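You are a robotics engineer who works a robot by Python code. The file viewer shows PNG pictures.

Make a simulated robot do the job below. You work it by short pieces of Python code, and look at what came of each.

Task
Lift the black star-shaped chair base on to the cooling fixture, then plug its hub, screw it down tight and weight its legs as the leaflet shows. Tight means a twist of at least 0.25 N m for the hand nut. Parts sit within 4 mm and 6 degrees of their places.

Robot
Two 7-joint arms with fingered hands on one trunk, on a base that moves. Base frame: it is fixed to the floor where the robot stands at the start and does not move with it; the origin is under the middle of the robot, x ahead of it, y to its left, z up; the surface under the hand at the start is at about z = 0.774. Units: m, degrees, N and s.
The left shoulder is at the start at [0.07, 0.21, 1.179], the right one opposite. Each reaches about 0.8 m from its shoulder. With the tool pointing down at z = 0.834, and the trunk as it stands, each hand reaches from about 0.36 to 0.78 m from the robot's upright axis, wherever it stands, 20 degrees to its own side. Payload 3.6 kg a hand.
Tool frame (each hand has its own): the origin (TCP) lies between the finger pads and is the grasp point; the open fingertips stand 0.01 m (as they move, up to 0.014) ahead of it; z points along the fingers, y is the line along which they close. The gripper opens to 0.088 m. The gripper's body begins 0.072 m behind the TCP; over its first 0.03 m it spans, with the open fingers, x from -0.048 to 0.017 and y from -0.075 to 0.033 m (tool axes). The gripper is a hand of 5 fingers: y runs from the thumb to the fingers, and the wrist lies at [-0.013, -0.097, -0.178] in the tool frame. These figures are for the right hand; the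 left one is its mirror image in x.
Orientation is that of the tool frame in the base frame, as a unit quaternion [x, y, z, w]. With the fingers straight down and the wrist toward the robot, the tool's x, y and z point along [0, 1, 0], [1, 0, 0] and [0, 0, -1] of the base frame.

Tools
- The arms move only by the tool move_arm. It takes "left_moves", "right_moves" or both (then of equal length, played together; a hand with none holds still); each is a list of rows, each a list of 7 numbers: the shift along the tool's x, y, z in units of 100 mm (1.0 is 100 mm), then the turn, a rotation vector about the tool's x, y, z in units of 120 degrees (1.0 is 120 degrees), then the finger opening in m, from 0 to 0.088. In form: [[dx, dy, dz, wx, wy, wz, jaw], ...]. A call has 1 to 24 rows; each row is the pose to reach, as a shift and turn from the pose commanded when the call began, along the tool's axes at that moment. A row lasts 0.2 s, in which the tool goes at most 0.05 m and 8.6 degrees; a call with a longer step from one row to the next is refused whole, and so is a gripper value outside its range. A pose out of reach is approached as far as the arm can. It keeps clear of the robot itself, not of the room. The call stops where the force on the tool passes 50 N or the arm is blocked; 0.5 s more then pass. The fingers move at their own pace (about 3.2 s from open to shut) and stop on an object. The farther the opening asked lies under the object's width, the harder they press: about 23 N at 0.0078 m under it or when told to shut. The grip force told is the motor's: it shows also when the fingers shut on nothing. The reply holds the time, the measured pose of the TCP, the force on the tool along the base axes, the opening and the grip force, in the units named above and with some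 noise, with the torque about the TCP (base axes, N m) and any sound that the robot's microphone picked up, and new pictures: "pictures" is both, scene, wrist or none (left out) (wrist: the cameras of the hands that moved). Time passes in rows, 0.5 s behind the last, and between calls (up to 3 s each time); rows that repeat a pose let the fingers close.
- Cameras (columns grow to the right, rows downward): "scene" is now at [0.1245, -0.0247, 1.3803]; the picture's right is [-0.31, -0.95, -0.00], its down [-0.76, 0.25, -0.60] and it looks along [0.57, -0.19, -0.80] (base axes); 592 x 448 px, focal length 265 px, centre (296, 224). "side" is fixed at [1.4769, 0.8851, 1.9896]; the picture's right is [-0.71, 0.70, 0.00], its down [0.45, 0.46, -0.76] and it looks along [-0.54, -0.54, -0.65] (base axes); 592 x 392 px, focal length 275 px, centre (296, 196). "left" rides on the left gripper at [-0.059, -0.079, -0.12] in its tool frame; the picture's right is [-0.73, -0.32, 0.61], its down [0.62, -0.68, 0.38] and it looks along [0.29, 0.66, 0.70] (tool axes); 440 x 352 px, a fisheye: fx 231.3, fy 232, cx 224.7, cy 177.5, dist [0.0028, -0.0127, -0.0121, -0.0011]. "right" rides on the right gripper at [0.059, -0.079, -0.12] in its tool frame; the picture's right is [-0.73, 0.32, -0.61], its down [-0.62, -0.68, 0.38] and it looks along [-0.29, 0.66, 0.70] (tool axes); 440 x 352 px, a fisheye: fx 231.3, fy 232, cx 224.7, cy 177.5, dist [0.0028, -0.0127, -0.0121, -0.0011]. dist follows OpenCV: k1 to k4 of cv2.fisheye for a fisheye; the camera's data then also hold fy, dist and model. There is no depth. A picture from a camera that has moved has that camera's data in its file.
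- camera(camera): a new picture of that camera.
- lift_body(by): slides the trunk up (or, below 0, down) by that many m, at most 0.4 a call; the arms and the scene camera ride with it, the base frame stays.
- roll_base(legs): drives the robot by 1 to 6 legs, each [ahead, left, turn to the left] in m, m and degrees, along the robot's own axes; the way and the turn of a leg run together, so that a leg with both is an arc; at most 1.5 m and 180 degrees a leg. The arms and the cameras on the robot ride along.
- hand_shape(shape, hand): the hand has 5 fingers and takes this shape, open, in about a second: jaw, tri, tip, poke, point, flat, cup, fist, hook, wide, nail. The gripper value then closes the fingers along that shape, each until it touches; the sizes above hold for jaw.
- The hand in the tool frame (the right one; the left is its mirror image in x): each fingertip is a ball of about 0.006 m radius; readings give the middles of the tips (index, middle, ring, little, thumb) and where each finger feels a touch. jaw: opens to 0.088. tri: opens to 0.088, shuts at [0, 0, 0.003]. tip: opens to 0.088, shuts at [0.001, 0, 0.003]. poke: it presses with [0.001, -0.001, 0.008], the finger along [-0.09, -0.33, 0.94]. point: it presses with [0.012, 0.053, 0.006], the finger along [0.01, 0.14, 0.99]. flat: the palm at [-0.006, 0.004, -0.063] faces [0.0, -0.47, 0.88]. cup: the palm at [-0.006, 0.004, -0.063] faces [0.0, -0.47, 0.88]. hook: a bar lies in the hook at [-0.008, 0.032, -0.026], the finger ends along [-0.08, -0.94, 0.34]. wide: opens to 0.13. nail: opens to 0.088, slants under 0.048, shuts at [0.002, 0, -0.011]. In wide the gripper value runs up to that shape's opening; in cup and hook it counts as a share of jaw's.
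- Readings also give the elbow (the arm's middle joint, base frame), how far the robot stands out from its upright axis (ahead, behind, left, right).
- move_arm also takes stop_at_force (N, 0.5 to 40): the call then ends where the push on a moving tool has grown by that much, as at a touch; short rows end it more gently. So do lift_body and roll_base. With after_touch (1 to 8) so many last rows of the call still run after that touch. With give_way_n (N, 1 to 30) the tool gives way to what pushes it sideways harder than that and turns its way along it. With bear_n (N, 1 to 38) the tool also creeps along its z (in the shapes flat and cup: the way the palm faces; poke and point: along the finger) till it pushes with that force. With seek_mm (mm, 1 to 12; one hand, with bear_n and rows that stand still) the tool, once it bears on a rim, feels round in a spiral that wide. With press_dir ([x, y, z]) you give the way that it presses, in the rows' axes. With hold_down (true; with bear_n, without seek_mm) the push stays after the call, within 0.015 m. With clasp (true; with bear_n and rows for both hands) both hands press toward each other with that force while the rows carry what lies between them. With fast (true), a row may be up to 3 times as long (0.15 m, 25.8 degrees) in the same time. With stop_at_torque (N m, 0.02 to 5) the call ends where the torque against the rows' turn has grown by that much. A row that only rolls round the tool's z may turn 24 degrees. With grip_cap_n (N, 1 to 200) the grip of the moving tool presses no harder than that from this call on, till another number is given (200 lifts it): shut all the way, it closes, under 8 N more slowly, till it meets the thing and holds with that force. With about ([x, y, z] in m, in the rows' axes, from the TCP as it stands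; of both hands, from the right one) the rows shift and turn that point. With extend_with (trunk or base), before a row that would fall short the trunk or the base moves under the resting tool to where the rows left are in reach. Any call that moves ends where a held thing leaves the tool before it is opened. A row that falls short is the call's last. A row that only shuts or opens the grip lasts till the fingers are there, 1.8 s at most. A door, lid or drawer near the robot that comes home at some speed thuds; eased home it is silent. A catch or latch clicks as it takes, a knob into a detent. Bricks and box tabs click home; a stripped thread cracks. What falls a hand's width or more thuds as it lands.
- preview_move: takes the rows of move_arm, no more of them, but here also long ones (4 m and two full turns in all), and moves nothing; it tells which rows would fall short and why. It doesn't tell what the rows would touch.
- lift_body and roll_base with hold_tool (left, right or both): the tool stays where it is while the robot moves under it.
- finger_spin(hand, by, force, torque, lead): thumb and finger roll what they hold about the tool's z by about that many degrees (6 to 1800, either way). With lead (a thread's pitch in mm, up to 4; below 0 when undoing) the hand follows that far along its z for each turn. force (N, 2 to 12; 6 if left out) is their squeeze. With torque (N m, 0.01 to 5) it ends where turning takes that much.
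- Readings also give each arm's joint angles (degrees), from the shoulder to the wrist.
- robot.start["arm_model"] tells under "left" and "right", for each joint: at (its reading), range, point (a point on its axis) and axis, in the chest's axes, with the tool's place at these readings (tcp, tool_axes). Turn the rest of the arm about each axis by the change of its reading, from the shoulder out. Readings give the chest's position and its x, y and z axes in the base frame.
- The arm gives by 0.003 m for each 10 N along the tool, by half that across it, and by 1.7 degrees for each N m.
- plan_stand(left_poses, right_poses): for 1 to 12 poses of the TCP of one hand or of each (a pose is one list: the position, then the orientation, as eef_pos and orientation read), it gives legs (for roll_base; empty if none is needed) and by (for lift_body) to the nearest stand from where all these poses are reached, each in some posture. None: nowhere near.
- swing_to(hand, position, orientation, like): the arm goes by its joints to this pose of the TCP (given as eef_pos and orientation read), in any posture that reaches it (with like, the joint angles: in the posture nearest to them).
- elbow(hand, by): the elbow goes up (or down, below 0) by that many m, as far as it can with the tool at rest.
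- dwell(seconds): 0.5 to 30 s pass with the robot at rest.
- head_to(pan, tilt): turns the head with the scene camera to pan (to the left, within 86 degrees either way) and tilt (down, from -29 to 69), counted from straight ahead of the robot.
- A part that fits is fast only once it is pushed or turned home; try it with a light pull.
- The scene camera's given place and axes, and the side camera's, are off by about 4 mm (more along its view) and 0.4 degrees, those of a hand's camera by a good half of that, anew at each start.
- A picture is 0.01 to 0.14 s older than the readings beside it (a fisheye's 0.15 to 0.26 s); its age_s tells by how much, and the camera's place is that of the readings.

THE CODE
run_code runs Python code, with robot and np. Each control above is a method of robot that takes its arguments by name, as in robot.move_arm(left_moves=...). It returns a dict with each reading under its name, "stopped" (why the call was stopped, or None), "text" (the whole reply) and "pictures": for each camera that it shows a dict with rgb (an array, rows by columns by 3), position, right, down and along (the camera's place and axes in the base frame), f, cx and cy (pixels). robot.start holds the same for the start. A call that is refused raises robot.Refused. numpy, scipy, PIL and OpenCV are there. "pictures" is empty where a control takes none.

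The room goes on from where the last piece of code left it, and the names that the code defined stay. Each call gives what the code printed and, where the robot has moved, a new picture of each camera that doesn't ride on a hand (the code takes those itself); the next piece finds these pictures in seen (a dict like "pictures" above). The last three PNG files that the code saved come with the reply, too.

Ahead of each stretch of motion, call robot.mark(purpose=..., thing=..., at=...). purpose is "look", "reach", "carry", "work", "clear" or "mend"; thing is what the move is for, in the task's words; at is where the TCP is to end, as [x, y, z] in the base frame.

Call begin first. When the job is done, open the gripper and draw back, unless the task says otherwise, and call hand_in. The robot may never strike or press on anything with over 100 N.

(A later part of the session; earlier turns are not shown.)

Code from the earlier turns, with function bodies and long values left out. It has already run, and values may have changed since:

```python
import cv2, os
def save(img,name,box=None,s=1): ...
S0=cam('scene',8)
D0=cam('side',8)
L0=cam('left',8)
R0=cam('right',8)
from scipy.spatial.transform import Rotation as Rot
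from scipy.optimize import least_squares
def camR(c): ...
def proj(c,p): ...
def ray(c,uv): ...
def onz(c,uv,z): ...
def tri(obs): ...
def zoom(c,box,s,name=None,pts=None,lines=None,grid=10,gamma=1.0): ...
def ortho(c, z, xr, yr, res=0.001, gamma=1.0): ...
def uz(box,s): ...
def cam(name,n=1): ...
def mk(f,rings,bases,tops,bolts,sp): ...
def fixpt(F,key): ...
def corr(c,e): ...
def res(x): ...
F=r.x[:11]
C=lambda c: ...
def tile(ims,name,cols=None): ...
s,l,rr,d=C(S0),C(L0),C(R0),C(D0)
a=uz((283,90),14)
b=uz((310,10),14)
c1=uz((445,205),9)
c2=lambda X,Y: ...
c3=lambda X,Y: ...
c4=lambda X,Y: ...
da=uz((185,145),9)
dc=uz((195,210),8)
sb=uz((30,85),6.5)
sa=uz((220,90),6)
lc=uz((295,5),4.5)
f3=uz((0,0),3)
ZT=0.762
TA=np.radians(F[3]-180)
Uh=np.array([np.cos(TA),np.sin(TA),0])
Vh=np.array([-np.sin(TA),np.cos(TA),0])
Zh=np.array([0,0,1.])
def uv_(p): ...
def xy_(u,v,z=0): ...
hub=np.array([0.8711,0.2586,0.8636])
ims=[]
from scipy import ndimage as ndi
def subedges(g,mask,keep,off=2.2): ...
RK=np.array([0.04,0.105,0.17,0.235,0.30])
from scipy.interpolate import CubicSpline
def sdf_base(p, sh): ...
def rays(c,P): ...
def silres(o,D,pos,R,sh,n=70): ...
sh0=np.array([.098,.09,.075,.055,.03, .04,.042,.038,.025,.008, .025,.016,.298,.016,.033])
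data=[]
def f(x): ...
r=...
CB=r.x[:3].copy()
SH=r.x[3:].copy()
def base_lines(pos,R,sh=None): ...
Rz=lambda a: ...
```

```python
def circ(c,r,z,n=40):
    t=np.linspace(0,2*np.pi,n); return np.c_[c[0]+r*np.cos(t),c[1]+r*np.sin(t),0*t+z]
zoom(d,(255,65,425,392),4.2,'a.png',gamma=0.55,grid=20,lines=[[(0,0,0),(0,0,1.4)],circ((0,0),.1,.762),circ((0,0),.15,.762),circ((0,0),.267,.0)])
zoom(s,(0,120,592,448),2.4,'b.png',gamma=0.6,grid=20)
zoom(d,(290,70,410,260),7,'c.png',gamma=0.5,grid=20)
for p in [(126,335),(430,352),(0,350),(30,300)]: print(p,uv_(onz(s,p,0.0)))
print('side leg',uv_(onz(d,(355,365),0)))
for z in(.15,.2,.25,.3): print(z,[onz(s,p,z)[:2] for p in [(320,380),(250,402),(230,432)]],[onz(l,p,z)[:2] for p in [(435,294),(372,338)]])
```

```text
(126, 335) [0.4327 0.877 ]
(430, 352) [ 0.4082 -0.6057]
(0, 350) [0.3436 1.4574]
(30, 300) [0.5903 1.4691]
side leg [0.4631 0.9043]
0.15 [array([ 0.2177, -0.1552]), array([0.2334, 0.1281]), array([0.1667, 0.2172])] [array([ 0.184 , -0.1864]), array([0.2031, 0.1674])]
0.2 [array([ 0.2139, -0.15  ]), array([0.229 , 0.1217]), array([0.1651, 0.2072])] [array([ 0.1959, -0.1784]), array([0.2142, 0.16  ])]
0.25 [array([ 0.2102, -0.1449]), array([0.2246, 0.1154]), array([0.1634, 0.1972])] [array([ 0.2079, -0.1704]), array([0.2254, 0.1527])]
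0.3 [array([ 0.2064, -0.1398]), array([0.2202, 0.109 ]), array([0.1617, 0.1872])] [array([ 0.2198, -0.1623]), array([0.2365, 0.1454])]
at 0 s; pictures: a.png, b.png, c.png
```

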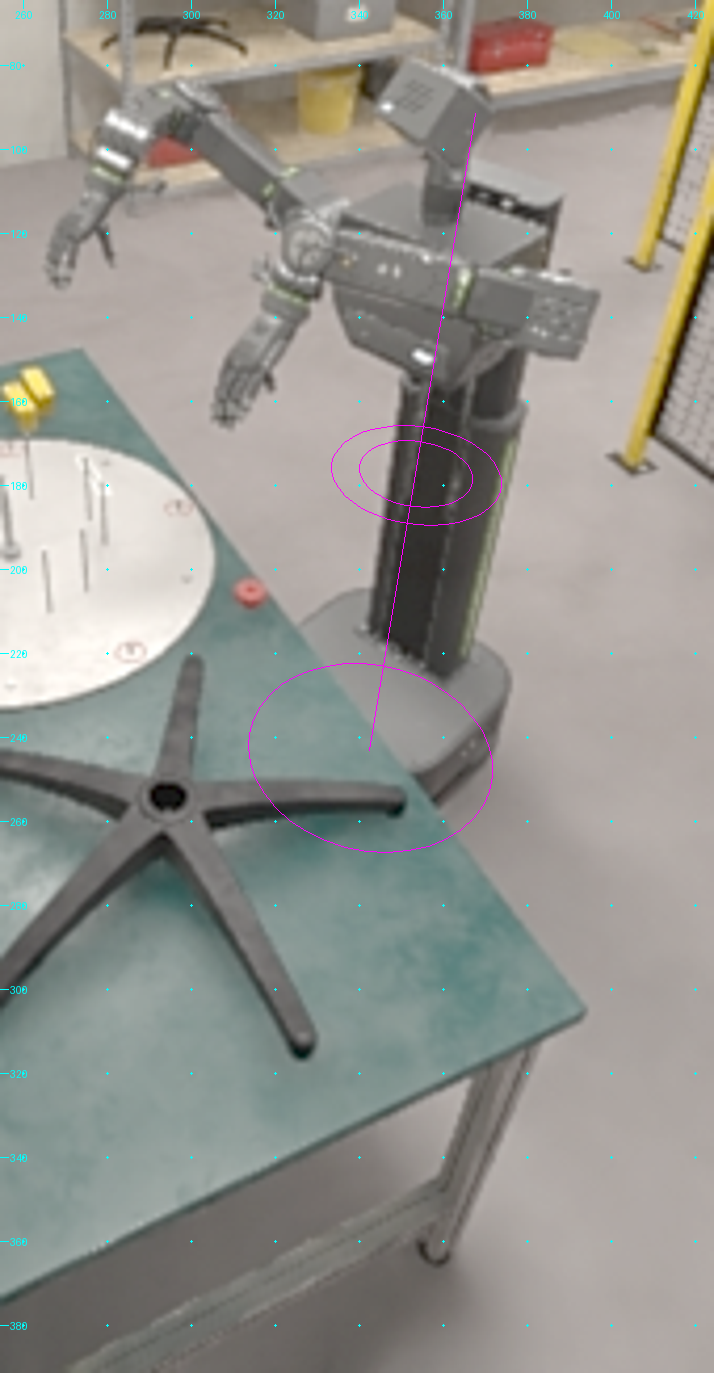

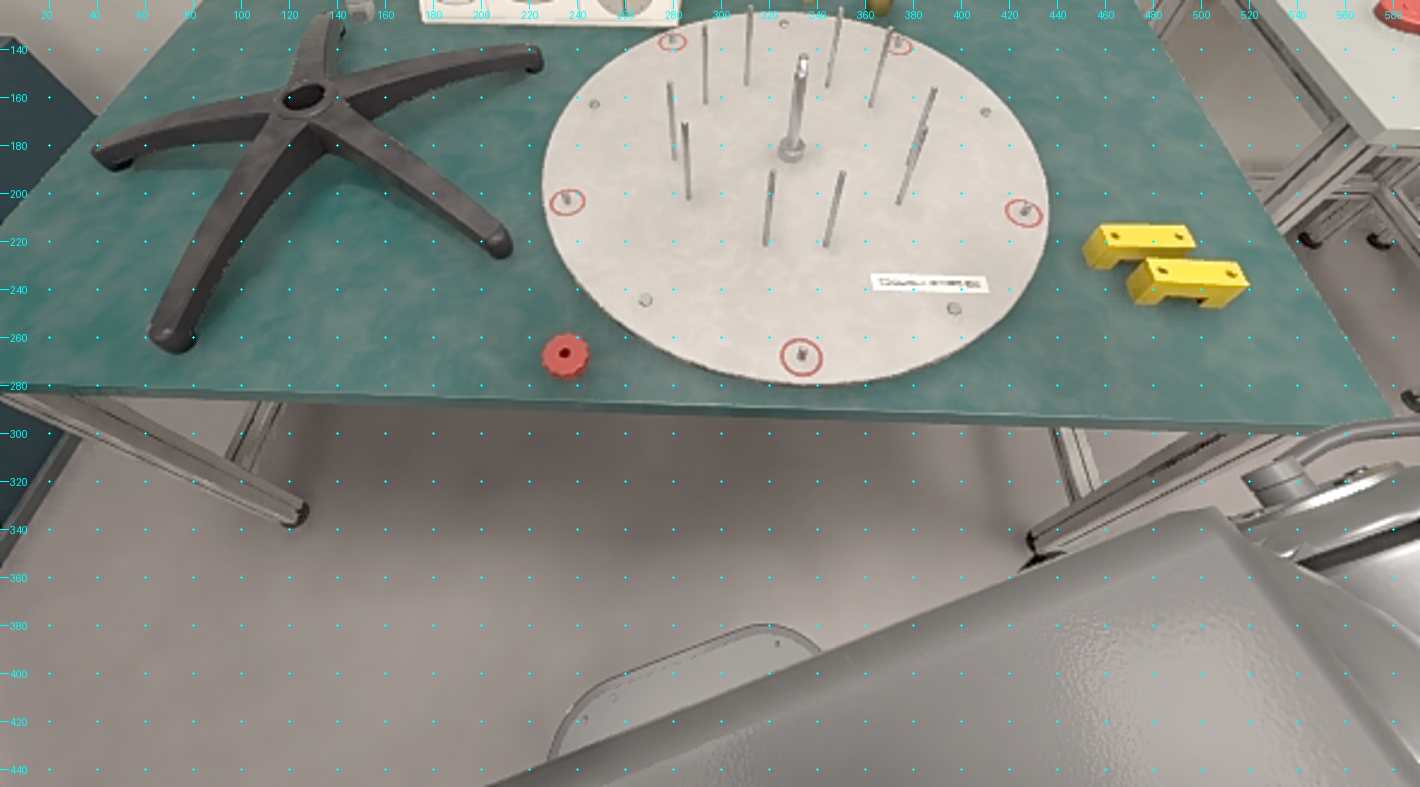

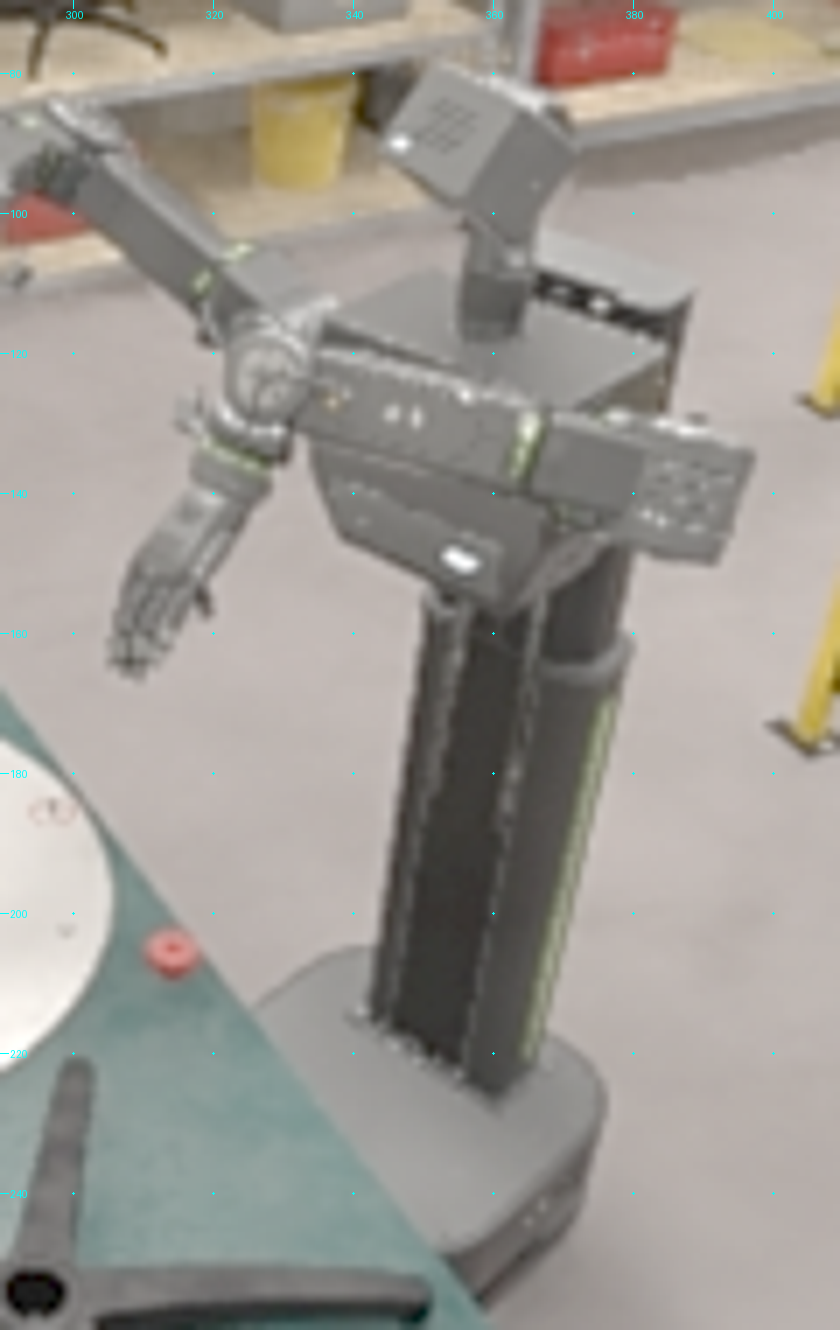

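```python
print('column',[onz(d,p,.26)[:2] for p in [(342.5,215),(345,217),(357,224),(361,226),(366,222)]])
def ony(c,uv,y):
    o,dd=ray(c,uv); return o+dd*(y-o[1])/dd[1]
for y in (.08,.1,.12,.14): print('chest',ony(d,(338,147),-y),ony(d,(361,157),y))
AM=robot.start['arm_model']
for h in AM:
    for k in ['at','range','point','axis','tcp','tool_axes']: AM[h][k]=np.array(AM[h][k],float)
    AM[h]['axis']/=np.linalg.norm(AM[h]['axis'],axis=1,keepdims=True)
def rod(a,t):
    K=np.array([[0,-a[2],a[1]],[a[2],0,-a[0]],[-a[1],a[0],0]]); return np.eye(3)+np.sin(t)*K+(1-np.cos(t))*K@K
def fk(h,q,full=False):
    m=AM[h]; R=np.eye(3); t=np.zeros(3); ps=[];ax=[]
    for i in range(7):
        ps.append(R@m['point'][i]+t); ax.append(R@m['axis'][i])
        Ri=rod(m['axis'][i],np.radians(q[i]-m['at'][i])); t=t+R@(m['point'][i]-Ri@m['point'][i]); R=R@Ri
    p=R@m['tcp']+t; Rt=R@m['tool_axes'].T
    return (p,Rt,np.array(ps),np.array(ax)) if full else (p,Rt)
def ik(h,p,R,q0,it=80,marg=3):
    m=AM[h]; lo=m['range'][:,0]+marg; hi=m['range'][:,1]-marg; q=np.clip(np.array(q0,float),lo,hi)
    for _ in range(it):
        pp,RR,ps,ax=fk(h,q,True); e=np.r_[p-pp,.3*Rot.from_matrix(R@RR.T).as_rotvec()]
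        if np.linalg.norm(e)<2e-4: break
        J=np.r_[np.cross(ax,pp-ps).T,.3*ax.T]; w=np.ones(7)
        for _2 in range(3):
            Jw=J*w; dq=np.degrees(Jw.T@np.linalg.solve(Jw@Jw.T+4e-4*np.eye(6),e))
            bad=((q<=lo)&(dq<0))|((q>=hi)&(dq>0))
            if not bad.any(): break
            w[bad]=0
        dq*=min(1,15/max(np.abs(dq).max(),1e-9)); q=np.clip(q+dq,lo,hi)
    return q,np.linalg.norm(e)
RD=np.array([[0,1,0],[1,0,0],[0,0,-1.]]).T
def tool(yaw,pitch=0,roll=0):
    # yaw: direction of tool y; pitch>0: fingers lean forward (toward tool y)
    return Rz(yaw)@RD@Rot.from_euler('x',-pitch,degrees=True).as_matrix()@Rot.from_euler('y',roll,degrees=True).as_matrix()
def ikw(h,p,R,stand,q0,**k):
    x,y,hd,z=stand; Rb=Rz(hd); return ik(h,Rb.T@(np.array(p)-[x,y,z]),Rb.T@R,q0,**k)
Q0={h:np.array(robot.start[h+'_joint angles']) for h in('left','right')}
print(tool(0,20))
for yaw in (-40,-20,0,20,40,60,80):
  print('yaw',yaw)
  for dz in (-.35,-.25,-.15):
    out=[]
    for y in (-.5,-.35,-.2,-.07,.1):
        ok=[]; q=np.array([20,40,0,100,90,-10,50.])
        for x in np.arange(.2,.95,.05):
            q1,e=ik('right',np.array([x,y,dz]),tool(yaw),q,it=40)
            if e<1e-3: ok.append(x); q=q1
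        out.append('y%.2f:%s'%(y,'%.2f-%.2f'%(ok[0],ok[-1]) if ok else '-'))
    print('  ',dz,out)
```

```text
column [array([-0.0659, -0.0867]), array([-0.0615, -0.0552]), array([-0.0669,  0.071 ]), array([-0.0719,  0.1093]), array([-0.1428,  0.1119])]
chest [ 0.1283 -0.08    1.0387] [0.0821 0.08   1.0108]
chest [ 0.1003 -0.1     1.019 ] [0.1168 0.1    1.0351]
chest [ 0.0724 -0.12    0.9993] [0.1515 0.12   1.0595]
chest [ 0.0444 -0.14    0.9796] [0.1862 0.14   1.0838]
[[ 0.      0.9397  0.342 ]
 [ 1.      0.      0.    ]
 [ 0.      0.342  -0.9397]]
yaw -40
   -0.35 ['y-0.50:0.20-0.65', 'y-0.35:0.35-0.70', 'y-0.20:0.45-0.70', 'y-0.07:0.20-0.65', 'y0.10:-']
   -0.25 ['y-0.50:0.20-0.60', 'y-0.35:0.40-0.60', 'y-0.20:0.40-0.70', 'y-0.07:0.35-0.70', 'y0.10:0.55-0.55']
   -0.15 ['y-0.50:0.45-0.65', 'y-0.35:0.40-0.65', 'y-0.20:0.40-0.70', 'y-0.07:0.35-0.70', 'y0.10:0.35-0.55']
yaw -20
   -0.35 ['y-0.50:0.20-0.65', 'y-0.35:0.35-0.70', 'y-0.20:0.40-0.70', 'y-0.07:0.30-0.70', 'y0.10:-']
   -0.25 ['y-0.50:0.20-0.60', 'y-0.35:0.40-0.60', 'y-0.20:0.45-0.75', 'y-0.07:0.35-0.70', 'y0.10:0.40-0.65']
   -0.15 ['y-0.50:0.30-0.65', 'y-0.35:0.45-0.65', 'y-0.20:0.45-0.75', 'y-0.07:0.40-0.70', 'y0.10:0.25-0.65']
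yaw 0
   -0.35 ['y-0.50:0.20-0.65', 'y-0.35:0.30-0.70', 'y-0.20:0.40-0.70', 'y-0.07:0.35-0.70', 'y0.10:0.20-0.65']
   -0.25 ['y-0.50:0.20-0.60', 'y-0.35:0.40-0.60', 'y-0.20:0.45-0.75', 'y-0.07:0.40-0.70', 'y0.10:0.30-0.65']
   -0.15 ['y-0.50:0.25-0.65', 'y-0.35:0.40-0.65', 'y-0.20:0.45-0.75', 'y-0.07:0.40-0.75', 'y0.10:0.20-0.65']
yaw 20
   -0.35 ['y-0.50:0.20-0.60', 'y-0.35:0.20-0.65', 'y-0.20:0.35-0.70', 'y-0.07:0.35-0.70', 'y0.10:0.20-0.65']
   -0.25 ['y-0.50:0.20-0.55', 'y-0.35:0.35-0.60', 'y-0.20:0.40-0.75', 'y-0.07:0.40-0.70', 'y0.10:0.25-0.65']
   -0.15 ['y-0.50:0.30-0.60', 'y-0.35:0.35-0.65', 'y-0.20:0.45-0.75', 'y-0.07:0.40-0.70', 'y0.10:0.20-0.65']
yaw 40
   -0.35 ['y-0.50:0.20-0.55', 'y-0.35:0.20-0.65', 'y-0.20:0.35-0.70', 'y-0.07:0.35-0.70', 'y0.10:0.20-0.65']
   -0.25 ['y-0.50:0.25-0.50', 'y-0.35:0.30-0.65', 'y-0.20:0.40-0.70', 'y-0.07:0.40-0.70', 'y0.10:0.20-0.65']
   -0.15 ['y-0.50:0.35-0.55', 'y-0.35:0.30-0.60', 'y-0.20:0.40-0.70', 'y-0.07:0.40-0.70', 'y0.10:0.25-0.65']
yaw 60
   -0.35 ['y-0.50:0.20-0.50', 'y-0.35:0.20-0.60', 'y-0.20:0.30-0.65', 'y-0.07:0.30-0.65', 'y0.10:0.20-0.60']
   -0.25 ['y-0.50:0.30-0.45', 'y-0.35:0.25-0.50', 'y-0.20:0.35-0.65', 'y-0.07:0.35-0.70', 'y0.10:0.25-0.65']
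   -0.15 ['y-0.50:0.40-0.50', 'y-0.35:0.30-0.60', 'y-0.20:0.35-0.70', 'y-0.07:0.40-0.70', 'y0.10:0.25-0.65']
yaw 80
   -0.35 ['y-0.50:0.25-0.35', 'y-0.35:0.20-0.55', 'y-0.20:0.25-0.60', 'y-0.07:0.30-0.60', 'y0.10:0.20-0.60']
   -0.25 ['y-0.50:0.35-0.45', 'y-0.35:0.25-0.50', 'y-0.20:0.30-0.65', 'y-0.07:0.35-0.65', 'y0.10:0.20-0.60']
   -0.15 ['y-0.50:0.30-0.35', 'y-0.35:0.35-0.55', 'y-0.20:0.35-0.65', 'y-0.07:0.35-0.65', 'y0.10:0.25-0.60']
at 0 s; pictures: none, as the robot has not moved
```

```python
from scipy.spatial.transform import Slerp
ST=dict(robot.start); LOG=[]
def upd(r,show=True,hands=('left','right')):
    ST.update({k:v for k,v in r.items() if k!='pictures'}); LOG.append({k:v for k,v in r.items() if k!='pictures'})
    if show: print(r['text'])
    return r
def pose(h): return np.array(ST[h+'_eef_pos'],float),Rot.from_quat(ST[h+'_orientation']).as_matrix()
def row(p0,R0,p,R,j): return [float(x) for x in np.r_[R0.T@(np.array(p)-p0)*10,np.degrees(Rot.from_matrix(R0.T@R).as_rotvec())/120,j]]
r=robot.camera(camera='left'); print(r.keys())
print([robot.camera(camera='left')['pictures']['left']['position'] for _ in range(3)])
def dirv(a): return np.array([np.cos(np.radians(a)),np.sin(np.radians(a)),0])
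def grips(hubp,a,r=0.075,h=0.066):
    return {'left':(hubp+r*dirv(a+72)+h*Zh,tool(a-18)),'right':(hubp+r*dirv(a-72)+h*Zh,tool(a+18))}
for hp,a in [(np.array([.572,.039,ZT]),2.78),(np.array([.572,.039,ZT+.19]),2.78),(np.array([.567,.014,ZT+.19]),15.76),(np.array([.567,.014,ZT+.012]),15.76)]:
    G=grips(hp,a)
    r=robot.preview_move(left_moves=[row(*pose('left'),*G['left'],.07)],right_moves=[row(*pose('right'),*G['right'],.07)])
    print(r['text']); 
print(r.keys())
print('W5',[uv_(onz(d,dc(*p),.807)) for p in [(96,910),(112,1040)]],[onz(d,dc(*p),.807) for p in [(96,910),(112,1040)]])
print('W2',[uv_(onz(s,c1(*p),.807)) for p in [(357,250),(614,264)]],[onz(s,c1(*p),.807) for p in [(357,250),(614,264)]])
print('W1',[uv_(onz(s,c1(*p),.807)) for p in [(178,119),(419,123)]])
```

```text
dict_keys(['stopped', 'text', 'taken', 'pictures'])
[array([ 0.4602, -0.003 ,  1.2995]), array([ 0.4602, -0.003 ,  1.2995]), array([ 0.4602, -0.003 ,  1.2995])]
right hand would fall short: row 1 (row 1: joint 1, 2 at its end (1 is at the shoulder); short by 0.144 m and 6.0 degrees; another posture of the arm reaches the last pose; with extend_with the robot looks for a place from which the rows are in reach)
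left fingertips at the last pose, as now bent (base frame): [[0.638, 0.095, 0.826], [0.643, 0.108, 0.825], [0.646, 0.121, 0.828], [0.648, 0.134, 0.844], [0.544, 0.126, 0.826]]
right fingertips at the last pose, as now bent (base frame): [[0.642, -0.009, 0.827], [0.648, -0.021, 0.826], [0.653, -0.034, 0.829], [0.655, -0.047, 0.845], [0.551, -0.048, 0.828]]
right hand would fall short: row 1 (row 1: joint 1, 2 at its end (1 is at the shoulder); short by 0.057 m and 3.0 degrees; another posture of the arm reaches the last pose; with extend_with the robot looks for a place from which the rows are in reach)
left fingertips at the last pose, as now bent (base frame): [[0.638, 0.095, 1.016], [0.642, 0.108, 1.015], [0.646, 0.121, 1.018], [0.648, 0.134, 1.034], [0.543, 0.126, 1.016]]
right fingertips at the last pose, as now bent (base frame): [[0.642, -0.008, 1.017], [0.648, -0.021, 1.016], [0.653, -0.034, 1.019], [0.655, -0.047, 1.035], [0.551, -0.048, 1.018]]
right hand would fall short: row 1 (row 1: joint 1, 2 at its end (1 is at the shoulder); short by 0.043 m and 4.0 degrees; another posture of the arm reaches the last pose; with extend_with the robot looks for a place from which the rows are in reach)
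left fingertips at the last pose, as now bent (base frame): [[0.619, 0.083, 1.016], [0.62, 0.097, 1.015], [0.621, 0.111, 1.018], [0.619, 0.124, 1.034], [0.52, 0.092, 1.016]]
right fingertips at the last pose, as now bent (base frame): [[0.646, -0.016, 1.017], [0.655, -0.028, 1.016], [0.662, -0.039, 1.019], [0.668, -0.051, 1.035], [0.566, -0.076, 1.018]]
right hand would fall short: row 1 (row 1: joint 1, 2 at its end (1 is at the shoulder); short by 0.123 m and 9.0 degrees; another posture of the arm reaches the last pose; with extend_with the robot looks for a place from which the rows are in reach)
left fingertips at the last pose, as now bent (base frame): [[0.619, 0.083, 0.838], [0.621, 0.097, 0.837], [0.621, 0.111, 0.84], [0.62, 0.124, 0.856], [0.52, 0.092, 0.838]]
right fingertips at the last pose, as now bent (base frame): [[0.646, -0.016, 0.839], [0.655, -0.028, 0.838], [0.662, -0.039, 0.841], [0.668, -0.051, 0.857], [0.566, -0.076, 0.84]]
dict_keys(['stopped', 'text', 'right hand would fall short', 'left fingertips at the last pose, as now bent (base frame)', 'right fingertips at the last pose, as now bent (base frame)', 'pictures'])
W5 [array([1.2052, 0.6832]), array([1.2101, 0.7543])] [array([1.3672, 0.224 , 0.807 ]), array([1.3963, 0.289 , 0.807 ])]
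W2 [array([ 0.5385, -0.4591]), array([ 0.536 , -0.5311])] [array([ 0.3464, -0.6171,  0.807 ]), array([ 0.3191, -0.6838,  0.807 ])]
W1 [array([ 0.5856, -0.4237]), array([ 0.5863, -0.4957])]
at 0 s; pictures: scene, side
```

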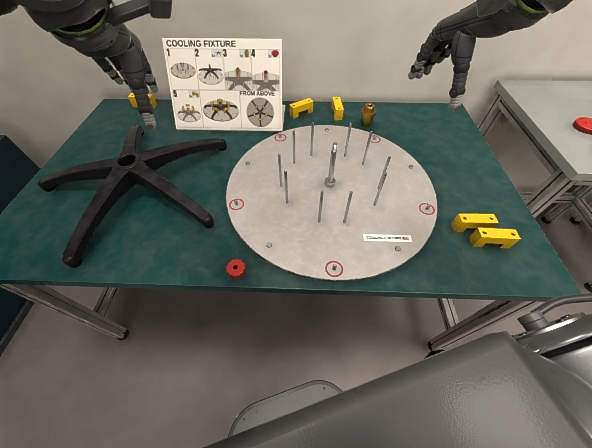

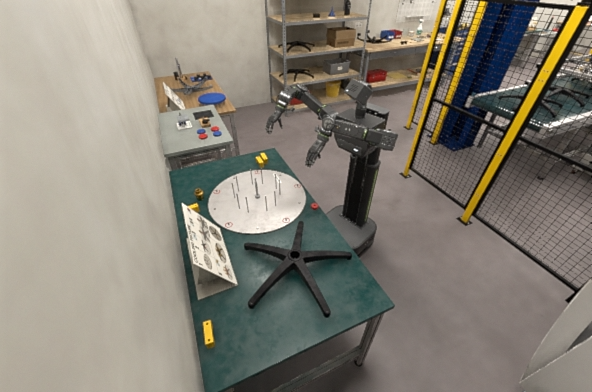

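```python
rng=np.random.default_rng(0)
def margin(h,q): 
    m=AM[h]['range']; return np.minimum(q-m[:,0],m[:,1]-q)
def sols(h,p,R,stand,n=40):
    out=[]
    for _ in range(n):
        q0=np.array([rng.uniform(-20,140),rng.uniform(-10,80),rng.uniform(-120,40),rng.uniform(20,120),rng.uniform(0,150),rng.uniform(-75,40),rng.uniform(-40,120)])
        q,e=ikw(h,p,R,stand,q0,it=60)
        if e<5e-4: out.append(q)
    return sorted(out,key=lambda q:-margin(h,q).min())
def elbow_w(h,q,stand):
    return Rz(stand[2])@fk(h,q,True)[2][3]+[stand[0],stand[1],stand[3]]
st=(0,0,0,1.178)
for hp,a in [(np.array([.572,.039,ZT]),2.78),(np.array([.572,.039,ZT+.19]),2.78),(np.array([.567,.014,ZT+.19]),15.76)]:
    G=grips(hp,a)
    for h in G:
        so=sols(h,*G[h],st,25); print(h,len(so))
        for q in so[:12:3]: print('   ',q.round(),margin(h,q).min().round(),elbow_w(h,q,st))
```

```text
left 21
    [  80.   33. -107.   88.   46.  -44.   63.] 37.0 [0.3329 0.3575 1.1227]
    [  79.   34. -106.   88. -134.   44. -118.] 30.0 [0.3319 0.3582 1.1202]
    [ 63.  35. -83.  88.  41. -54.  49.] 27.0 [0.3091 0.3623 1.0611]
    [  92.   28. -127.   88.   48.  -34.   77.] 20.0 [0.3496 0.3347 1.1732]
right 20
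    [  80.   22. -107.   80.   50.  -43.   60.] 38.0 [ 0.3562 -0.2975  1.1186]
    [ 68.  23. -90.  80.  44. -51.  50.] 30.0 [ 0.3399 -0.3044  1.0715]
    [  88.   18. -121.   80.   53.  -36.   69.] 26.0 [ 0.3655 -0.2823  1.1541]
    [ 59.  22. -75.  80.  38. -57.  41.] 24.0 [ 0.324  -0.2993  1.0342]
left 19
    [ 105.   37. -108.   97.   72.  -55.   54.] 26.0 [0.3211 0.3752 1.2391]
    [ 121.   30. -131.   97.   82.  -40.   59.] 16.0 [0.3141 0.3453 1.3051]
    [ 76.  36. -68.  97.  56. -77.  42.] 4.0 [0.3251 0.3718 1.1256]
    [ 75.  36. -66.  97.  55. -78.  41.] 3.0 [0.3251 0.3699 1.1203]
right 23
    [ 110.   24. -115.   90.   78.  -48.   54.] 32.0 [ 0.3459 -0.3076  1.2655]
    [ 119.   18. -128.   90.   87.  -38.   56.] 19.0 [ 0.3374 -0.2845  1.3058]
    [ 87.  27. -83.  90.  62. -69.  46.] 12.0 [ 0.3538 -0.3215  1.1673]
    [ 79.  25. -71.  90.  56. -75.  41.] 6.0 [ 0.3531 -0.3144  1.1325]
left 19
    [ 113.   31. -117.  102.   69.  -59.   78.] 22.0 [0.3268 0.3452 1.2765]
    [ 95.  35. -93. 102.  59. -75.  70.] 6.0 [0.3348 0.3629 1.1988]
    [ 91.  35. -89. 102.  57. -77.  69.] 4.0 [0.3354 0.363  1.1852]
    [ 90.  35. -88. 102.  57. -78.  68.] 3.0 [0.3356 0.3629 1.1817]
right 20
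    [ 105.   28. -109.   86.   87.  -45.   29.] 36.0 [ 0.3436 -0.3289  1.243 ]
    [ 116.   23. -127.   86.  100.  -34.   27.] 20.0 [ 0.3372 -0.3061  1.2909]
    [ 120.   19. -134.   86.  109.  -28.   25.] 13.0 [ 0.3331 -0.29    1.3114]
    [ 76.  27. -67.  86.  64. -71.  21.] 10.0 [ 0.3473 -0.3252  1.1238]
at 0 s; pictures: none, as the robot has not moved
```

```python
HB=np.array([.8722,.2588,ZT]); G=grips(HB,2.78)
fl=lambda a:[float(x) for x in a]
def quat(R): return fl(Rot.from_matrix(R).as_quat())
robot.mark(purpose='reach',thing='chair base',at=fl(G['right'][0]))
r=upd(robot.roll_base(legs=[[0.30,0.225,0]]))
S1=cam('scene',4); L1=cam('left',4); R1=cam('right',4); D1=cam('side',4)
r=upd(robot.swing_to(hand='right',position=fl(G['right'][0]+[0,-.04,.22]),orientation=quat(tool(16)),like=[105,32,-108,90,78,-50,48]))
S2=cam('scene',4); L2=cam('left',4); R2=cam('right',4); D2=cam('side',4)
save(L2['rgb'],'l.png',None,3); save(R2['rgb'],'r.png',None,3); save(S2['rgb'],'s.png',None,2.5)
```

```text
clock: 3.2
left_eef_pos: [0.8364, 0.2775, 1.1794]
left_orientation: [0.708, 0.706, 0.001, -0.001]
left_contact_force: [-0.5, 0.5, 0.1]
left_wrist_torque: [-0.01, 0.03, -0.02]
left_opening: 0.0879
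left_grip_force: 0.1
left_shape: jaw
left_fingertips: [[-0.0054, 0.0486, 0.0023], [0.0092, 0.0494, 0.003], [0.0227, 0.05, -0.001], [0.0362, 0.0485, -0.0163], [0.0004, -0.0501, 0.0015]]
left_joint angles: [121.8, 28.8, -97.5, 98.8, 83.9, -80.9, 70.8]
left_elbow: [0.6114, 0.5522, 1.3237]
right_eef_pos: [0.744, -0.1312, 1.1792]
right_orientation: [0.709, 0.706, 0.001, -0.002]
right_contact_force: [-0.2, -0.6, 0.2]
right_wrist_torque: [-0.02, 0.04, 0.01]
right_opening: 0.0878
right_grip_force: 0.1
right_shape: jaw
right_fingertips: [[0.0053, 0.0489, 0.0015], [-0.0091, 0.0491, 0.0026], [-0.023, 0.0496, 0.0003], [-0.0366, 0.0473, -0.0163], [-0.0002, -0.0498, 0.0011]]
right_joint angles: [2.8, 111.2, 19.1, 116.5, 99.0, -67.5, 34.4]
right_elbow: [0.3876, -0.2703, 1.2985]
trunk travel left (down, up): [-0.715, 0.225]
robot x, y, heading: [0.2977, 0.2205, -0.2]
stands out: [0.602, 0.267, 0.395, 0.57]
chest position: [0.2994, 0.2203, 1.1778]
chest axes: [[1.0, -0.0035, -0.002], [0.0035, 1.0, 0.0013], [0.002, -0.0013, 1.0]]
head pan, tilt: [-18.1, 52.9]
clock: 7.1
left_eef_pos: [0.8378, 0.28, 1.1782]
left_orientation: [0.708, 0.706, 0.0, -0.002]
left_contact_force: [0.7, 0.8, 0.5]
left_wrist_torque: [0.0, 0.03, 0.02]
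left_opening: 0.0879
left_grip_force: 0.1
left_shape: jaw
left_fingertips: [[-0.0054, 0.0486, 0.0023], [0.0092, 0.0494, 0.003], [0.0227, 0.05, -0.001], [0.0362, 0.0485, -0.0163], [0.0004, -0.0501, 0.0015]]
left_joint angles: [121.8, 28.9, -97.3, 99.1, 83.8, -81.2, 71.0]
left_elbow: [0.6111, 0.5539, 1.3271]
right_eef_pos: [0.898, 0.1491, 1.0487]
right_orientation: [0.603, 0.797, 0.001, -0.003]
right_contact_force: [-0.5, 0.8, 0.0]
right_wrist_torque: [0.01, -0.02, 0.01]
right_opening: 0.0879
right_grip_force: 0.0
right_shape: jaw
right_fingertips: [[0.0053, 0.0489, 0.0015], [-0.0091, 0.0491, 0.0026], [-0.023, 0.0496, 0.0003], [-0.0366, 0.0473, -0.0163], [-0.0002, -0.0498, 0.0011]]
right_joint angles: [111.1, 30.5, -110.3, 93.8, 77.8, -54.7, 54.5]
right_elbow: [0.6271, -0.1197, 1.2712]
trunk travel left (down, up): [-0.715, 0.225]
robot x, y, heading: [0.2977, 0.2205, -0.2]
stands out: [0.667, 0.267, 0.397, 0.416]
chest position: [0.3026, 0.2219, 1.1782]
chest axes: [[1.0, -0.0035, -0.0033], [0.0035, 1.0, 0.0001], [0.0033, -0.0001, 1.0]]
head pan, tilt: [-18.1, 52.9]
at 7 s; pictures: scene, side, l.png, r.png, s.png
```

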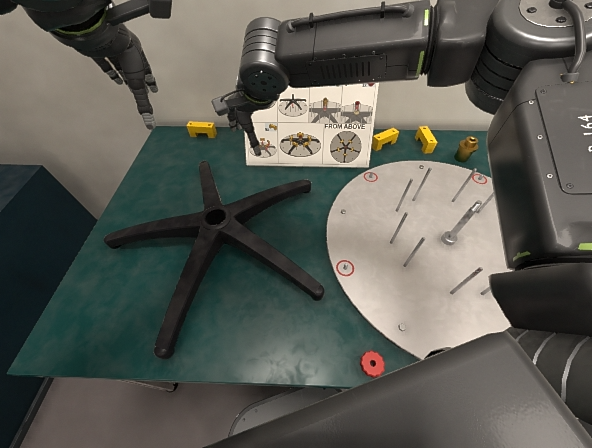

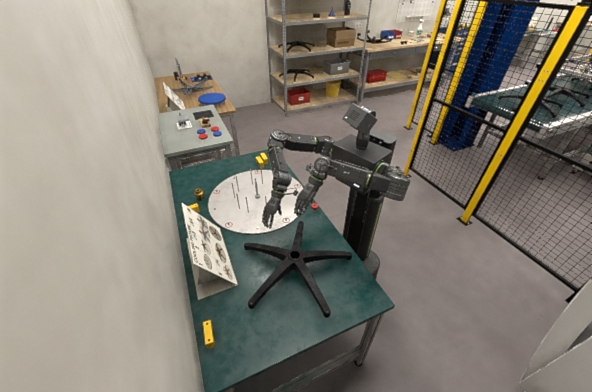

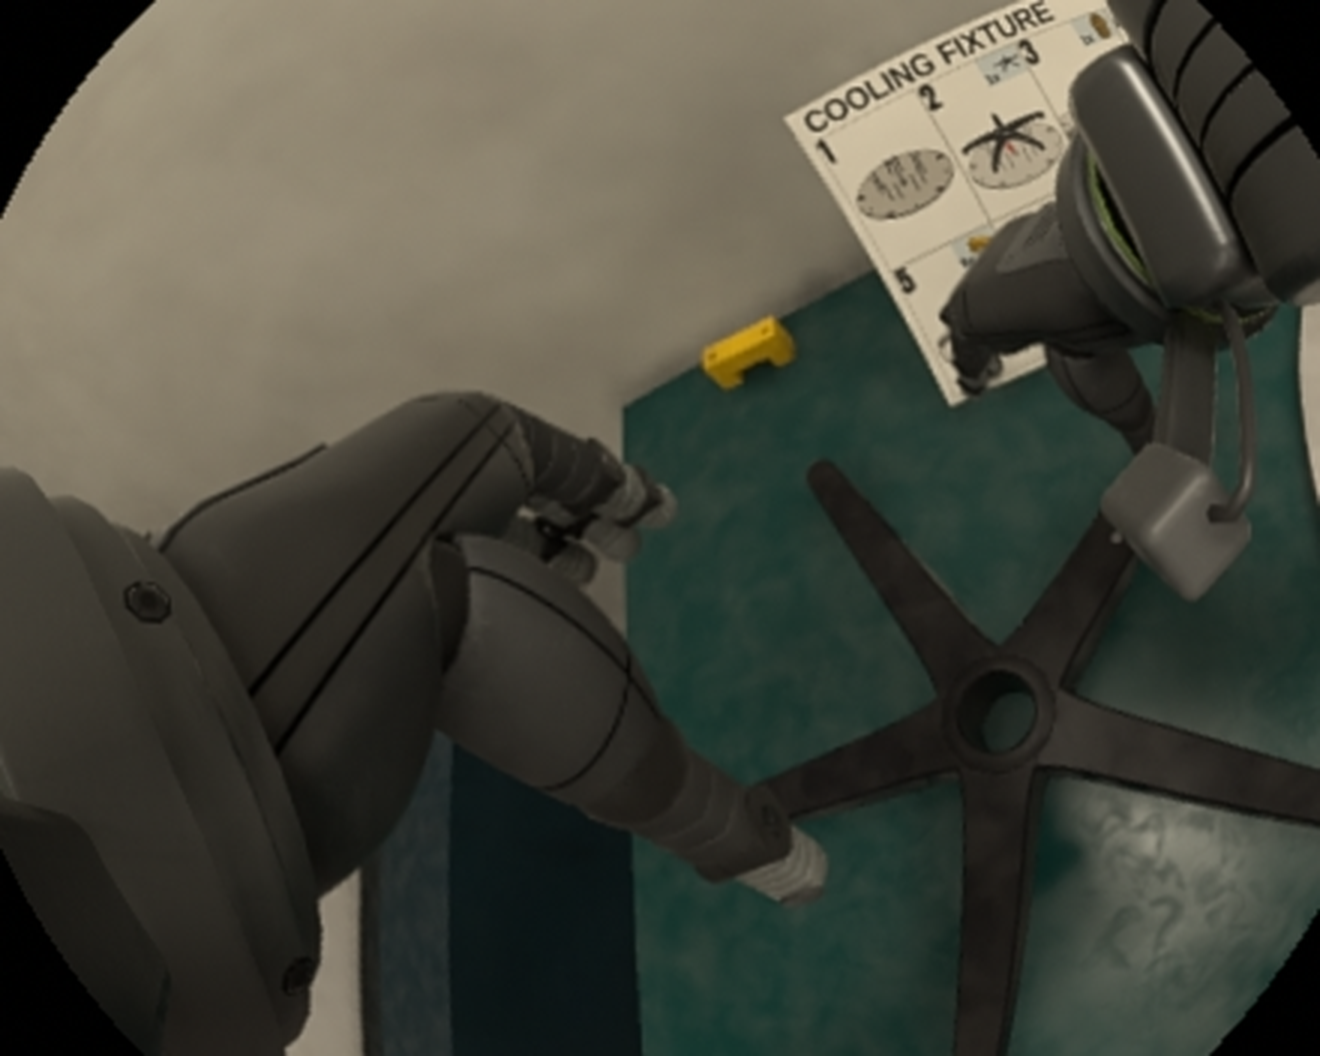

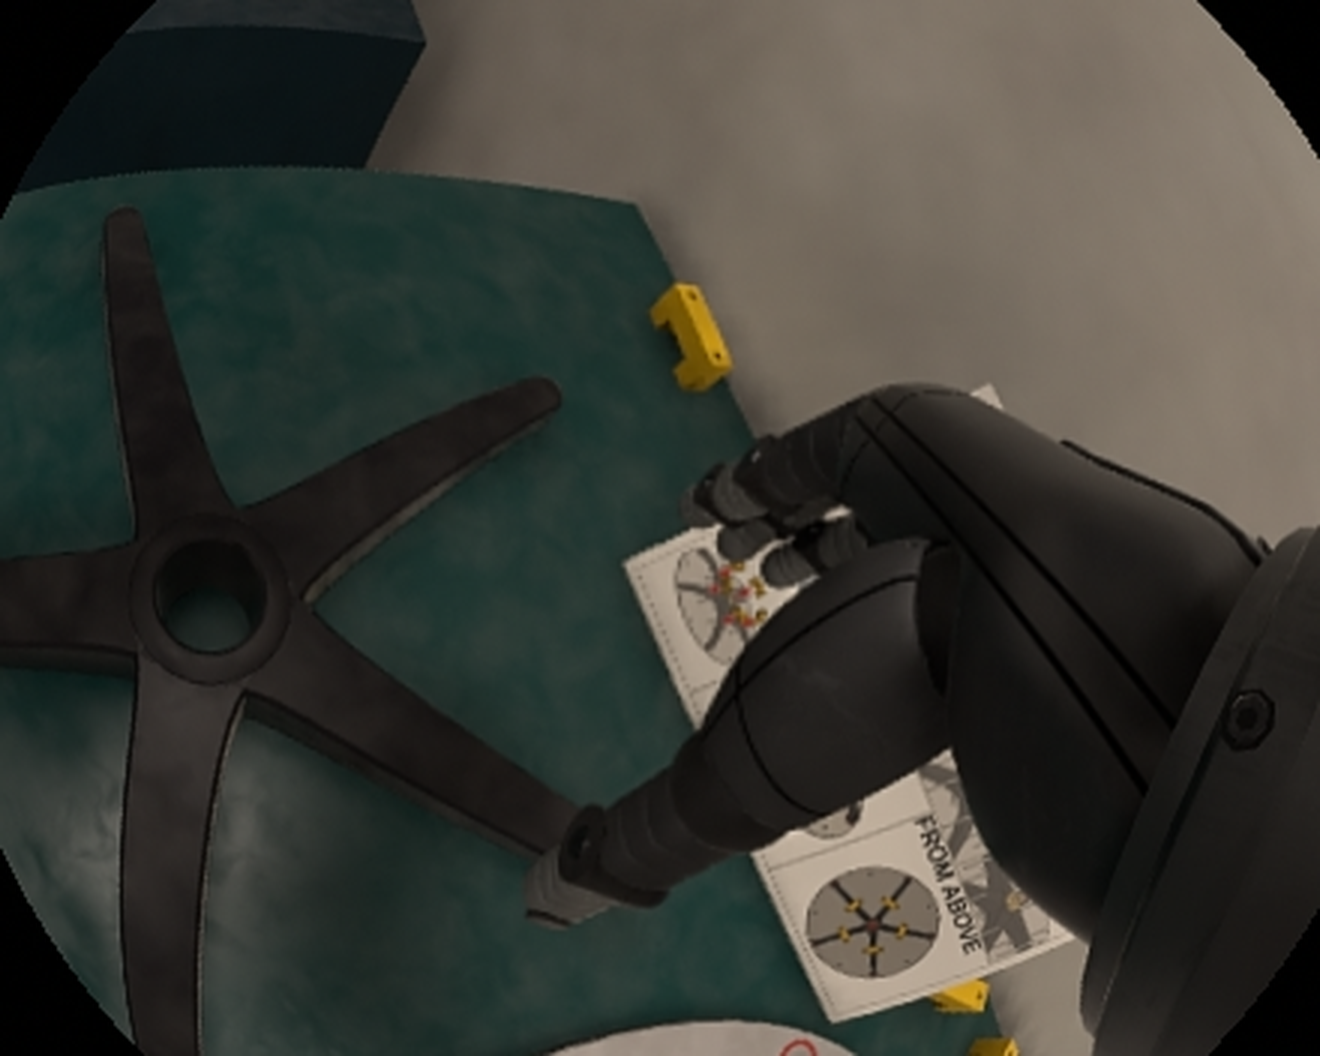

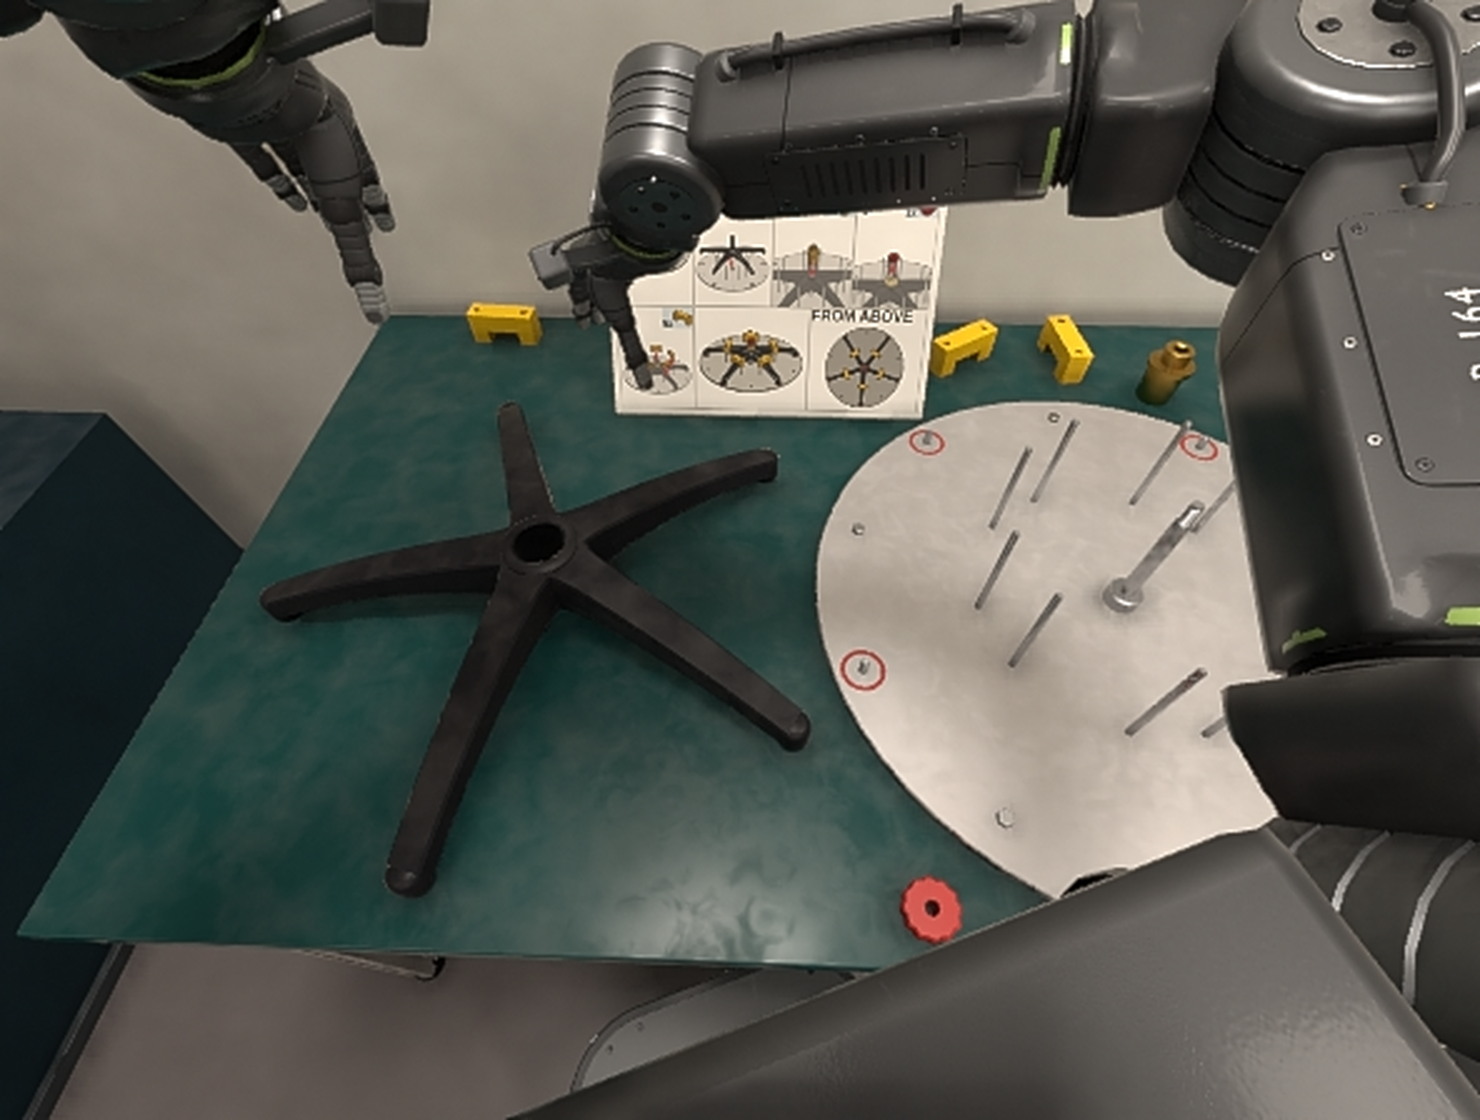

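```python
def samp(img,uv): return ndi.map_coordinates(img,[uv[...,1],uv[...,0]],order=1,mode='nearest')
def find_rings(c,thr=8,search=.008):
    cc=C(c); im=c['rgb'].astype(float); red=(im[...,0]-(im[...,1]+im[...,2])/2)/(im[...,0]+20)*150; out=[]
    t=np.linspace(0,2*np.pi,48,endpoint=False); U=np.c_[np.cos(t),np.sin(t),0*t]
    from scipy.optimize import minimize
    for k in range(5):
        p=fixpt(F,('ring',k)); uv=proj(cc,p)
        if not(12<uv[0]<im.shape[1]-12 and 12<uv[1]<im.shape[0]-12) or (p-cc['position'])@cc['along']<0.1: continue
        def prof(dx,rr=.0195):
            q=p+[dx[0],dx[1],0]; return samp(red,proj(cc,q+rr*U))-samp(red,proj(cc,q+(rr-.008)*U))
        def sc(dx): return -np.mean(np.clip(samp(red,proj(cc,p+[dx[0],dx[1],0]+.0195*U)),0,200))
        g=np.arange(-search,search+1e-6,.002); best=min([(sc((a,b)),a,b) for a in g for b in g])
        m=minimize(lambda x:sc(x/1000),np.array(best[1:])*1000+.01,method='Nelder-Mead',options=dict(xatol=.02,initial_simplex=np.array(best[1:])*1000+np.array([[0,0],[1,0],[0,1]])))
        pr=prof(m.x/1000)
        if np.percentile(pr,12)>thr: out.append((('ring',k),proj(cc,p+np.r_[m.x/1000,0]),.2)); print(c['name'],k,m.x.round(1),np.percentile(pr,[12,50]).round())
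    return out
for c in (S0,L0,R0,S1,L1,R1,S2,R2): print('--'); find_rings(c)
tile([zoom(C(R2),(0,50,260,352),3,gamma=.55,grid=0,lines=base_lines(np.r_[CB[:2],ZT],Rz(CB[2]))),zoom(C(L2),(200,50,440,352),3,gamma=.55,grid=0,lines=base_lines(np.r_[CB[:2],ZT],Rz(CB[2])))],'a.png')
save(R1['rgb'],'r.png',None,3);save(L1['rgb'],'l.png',None,3)
```

```text
--
scene 0 [ 0.3 -0. ] [37. 41.]
scene 1 [ 0.2 -0. ] [22. 33.]
scene 3 [ 0.3 -0.5] [11. 22.]
scene 4 [ 0.  -0.1] [24. 34.]
--
left 3 [-0.7  0.5] [17. 25.]
left 4 [0.3 0.1] [37. 39.]
--
right 0 [-0.2  0. ] [39. 43.]
right 2 [ 1.2 -0.9] [18. 27.]
right 3 [ 1.2 -0.6] [10. 22.]
right 4 [0.6 0. ] [29. 39.]
--
scene 1 [-0.2  0.2] [33. 44.]
scene 2 [0.1 0.4] [15. 28.]
scene 3 [-0.3 -0. ] [17. 29.]
scene 4 [0.3 0.1] [40. 43.]
--
--
right 2 [-0.3  0.2] [22. 32.]
right 3 [-0.5  0.8] [28. 42.]
right 4 [-0.5 -0.7] [42. 46.]
--
scene 2 [-0.4  0.3] [15. 30.]
scene 3 [0.3 0.5] [19. 29.]
scene 4 [-0.   0.5] [40. 45.]
--
at 7 s; pictures: a.png, r.png, l.png
```

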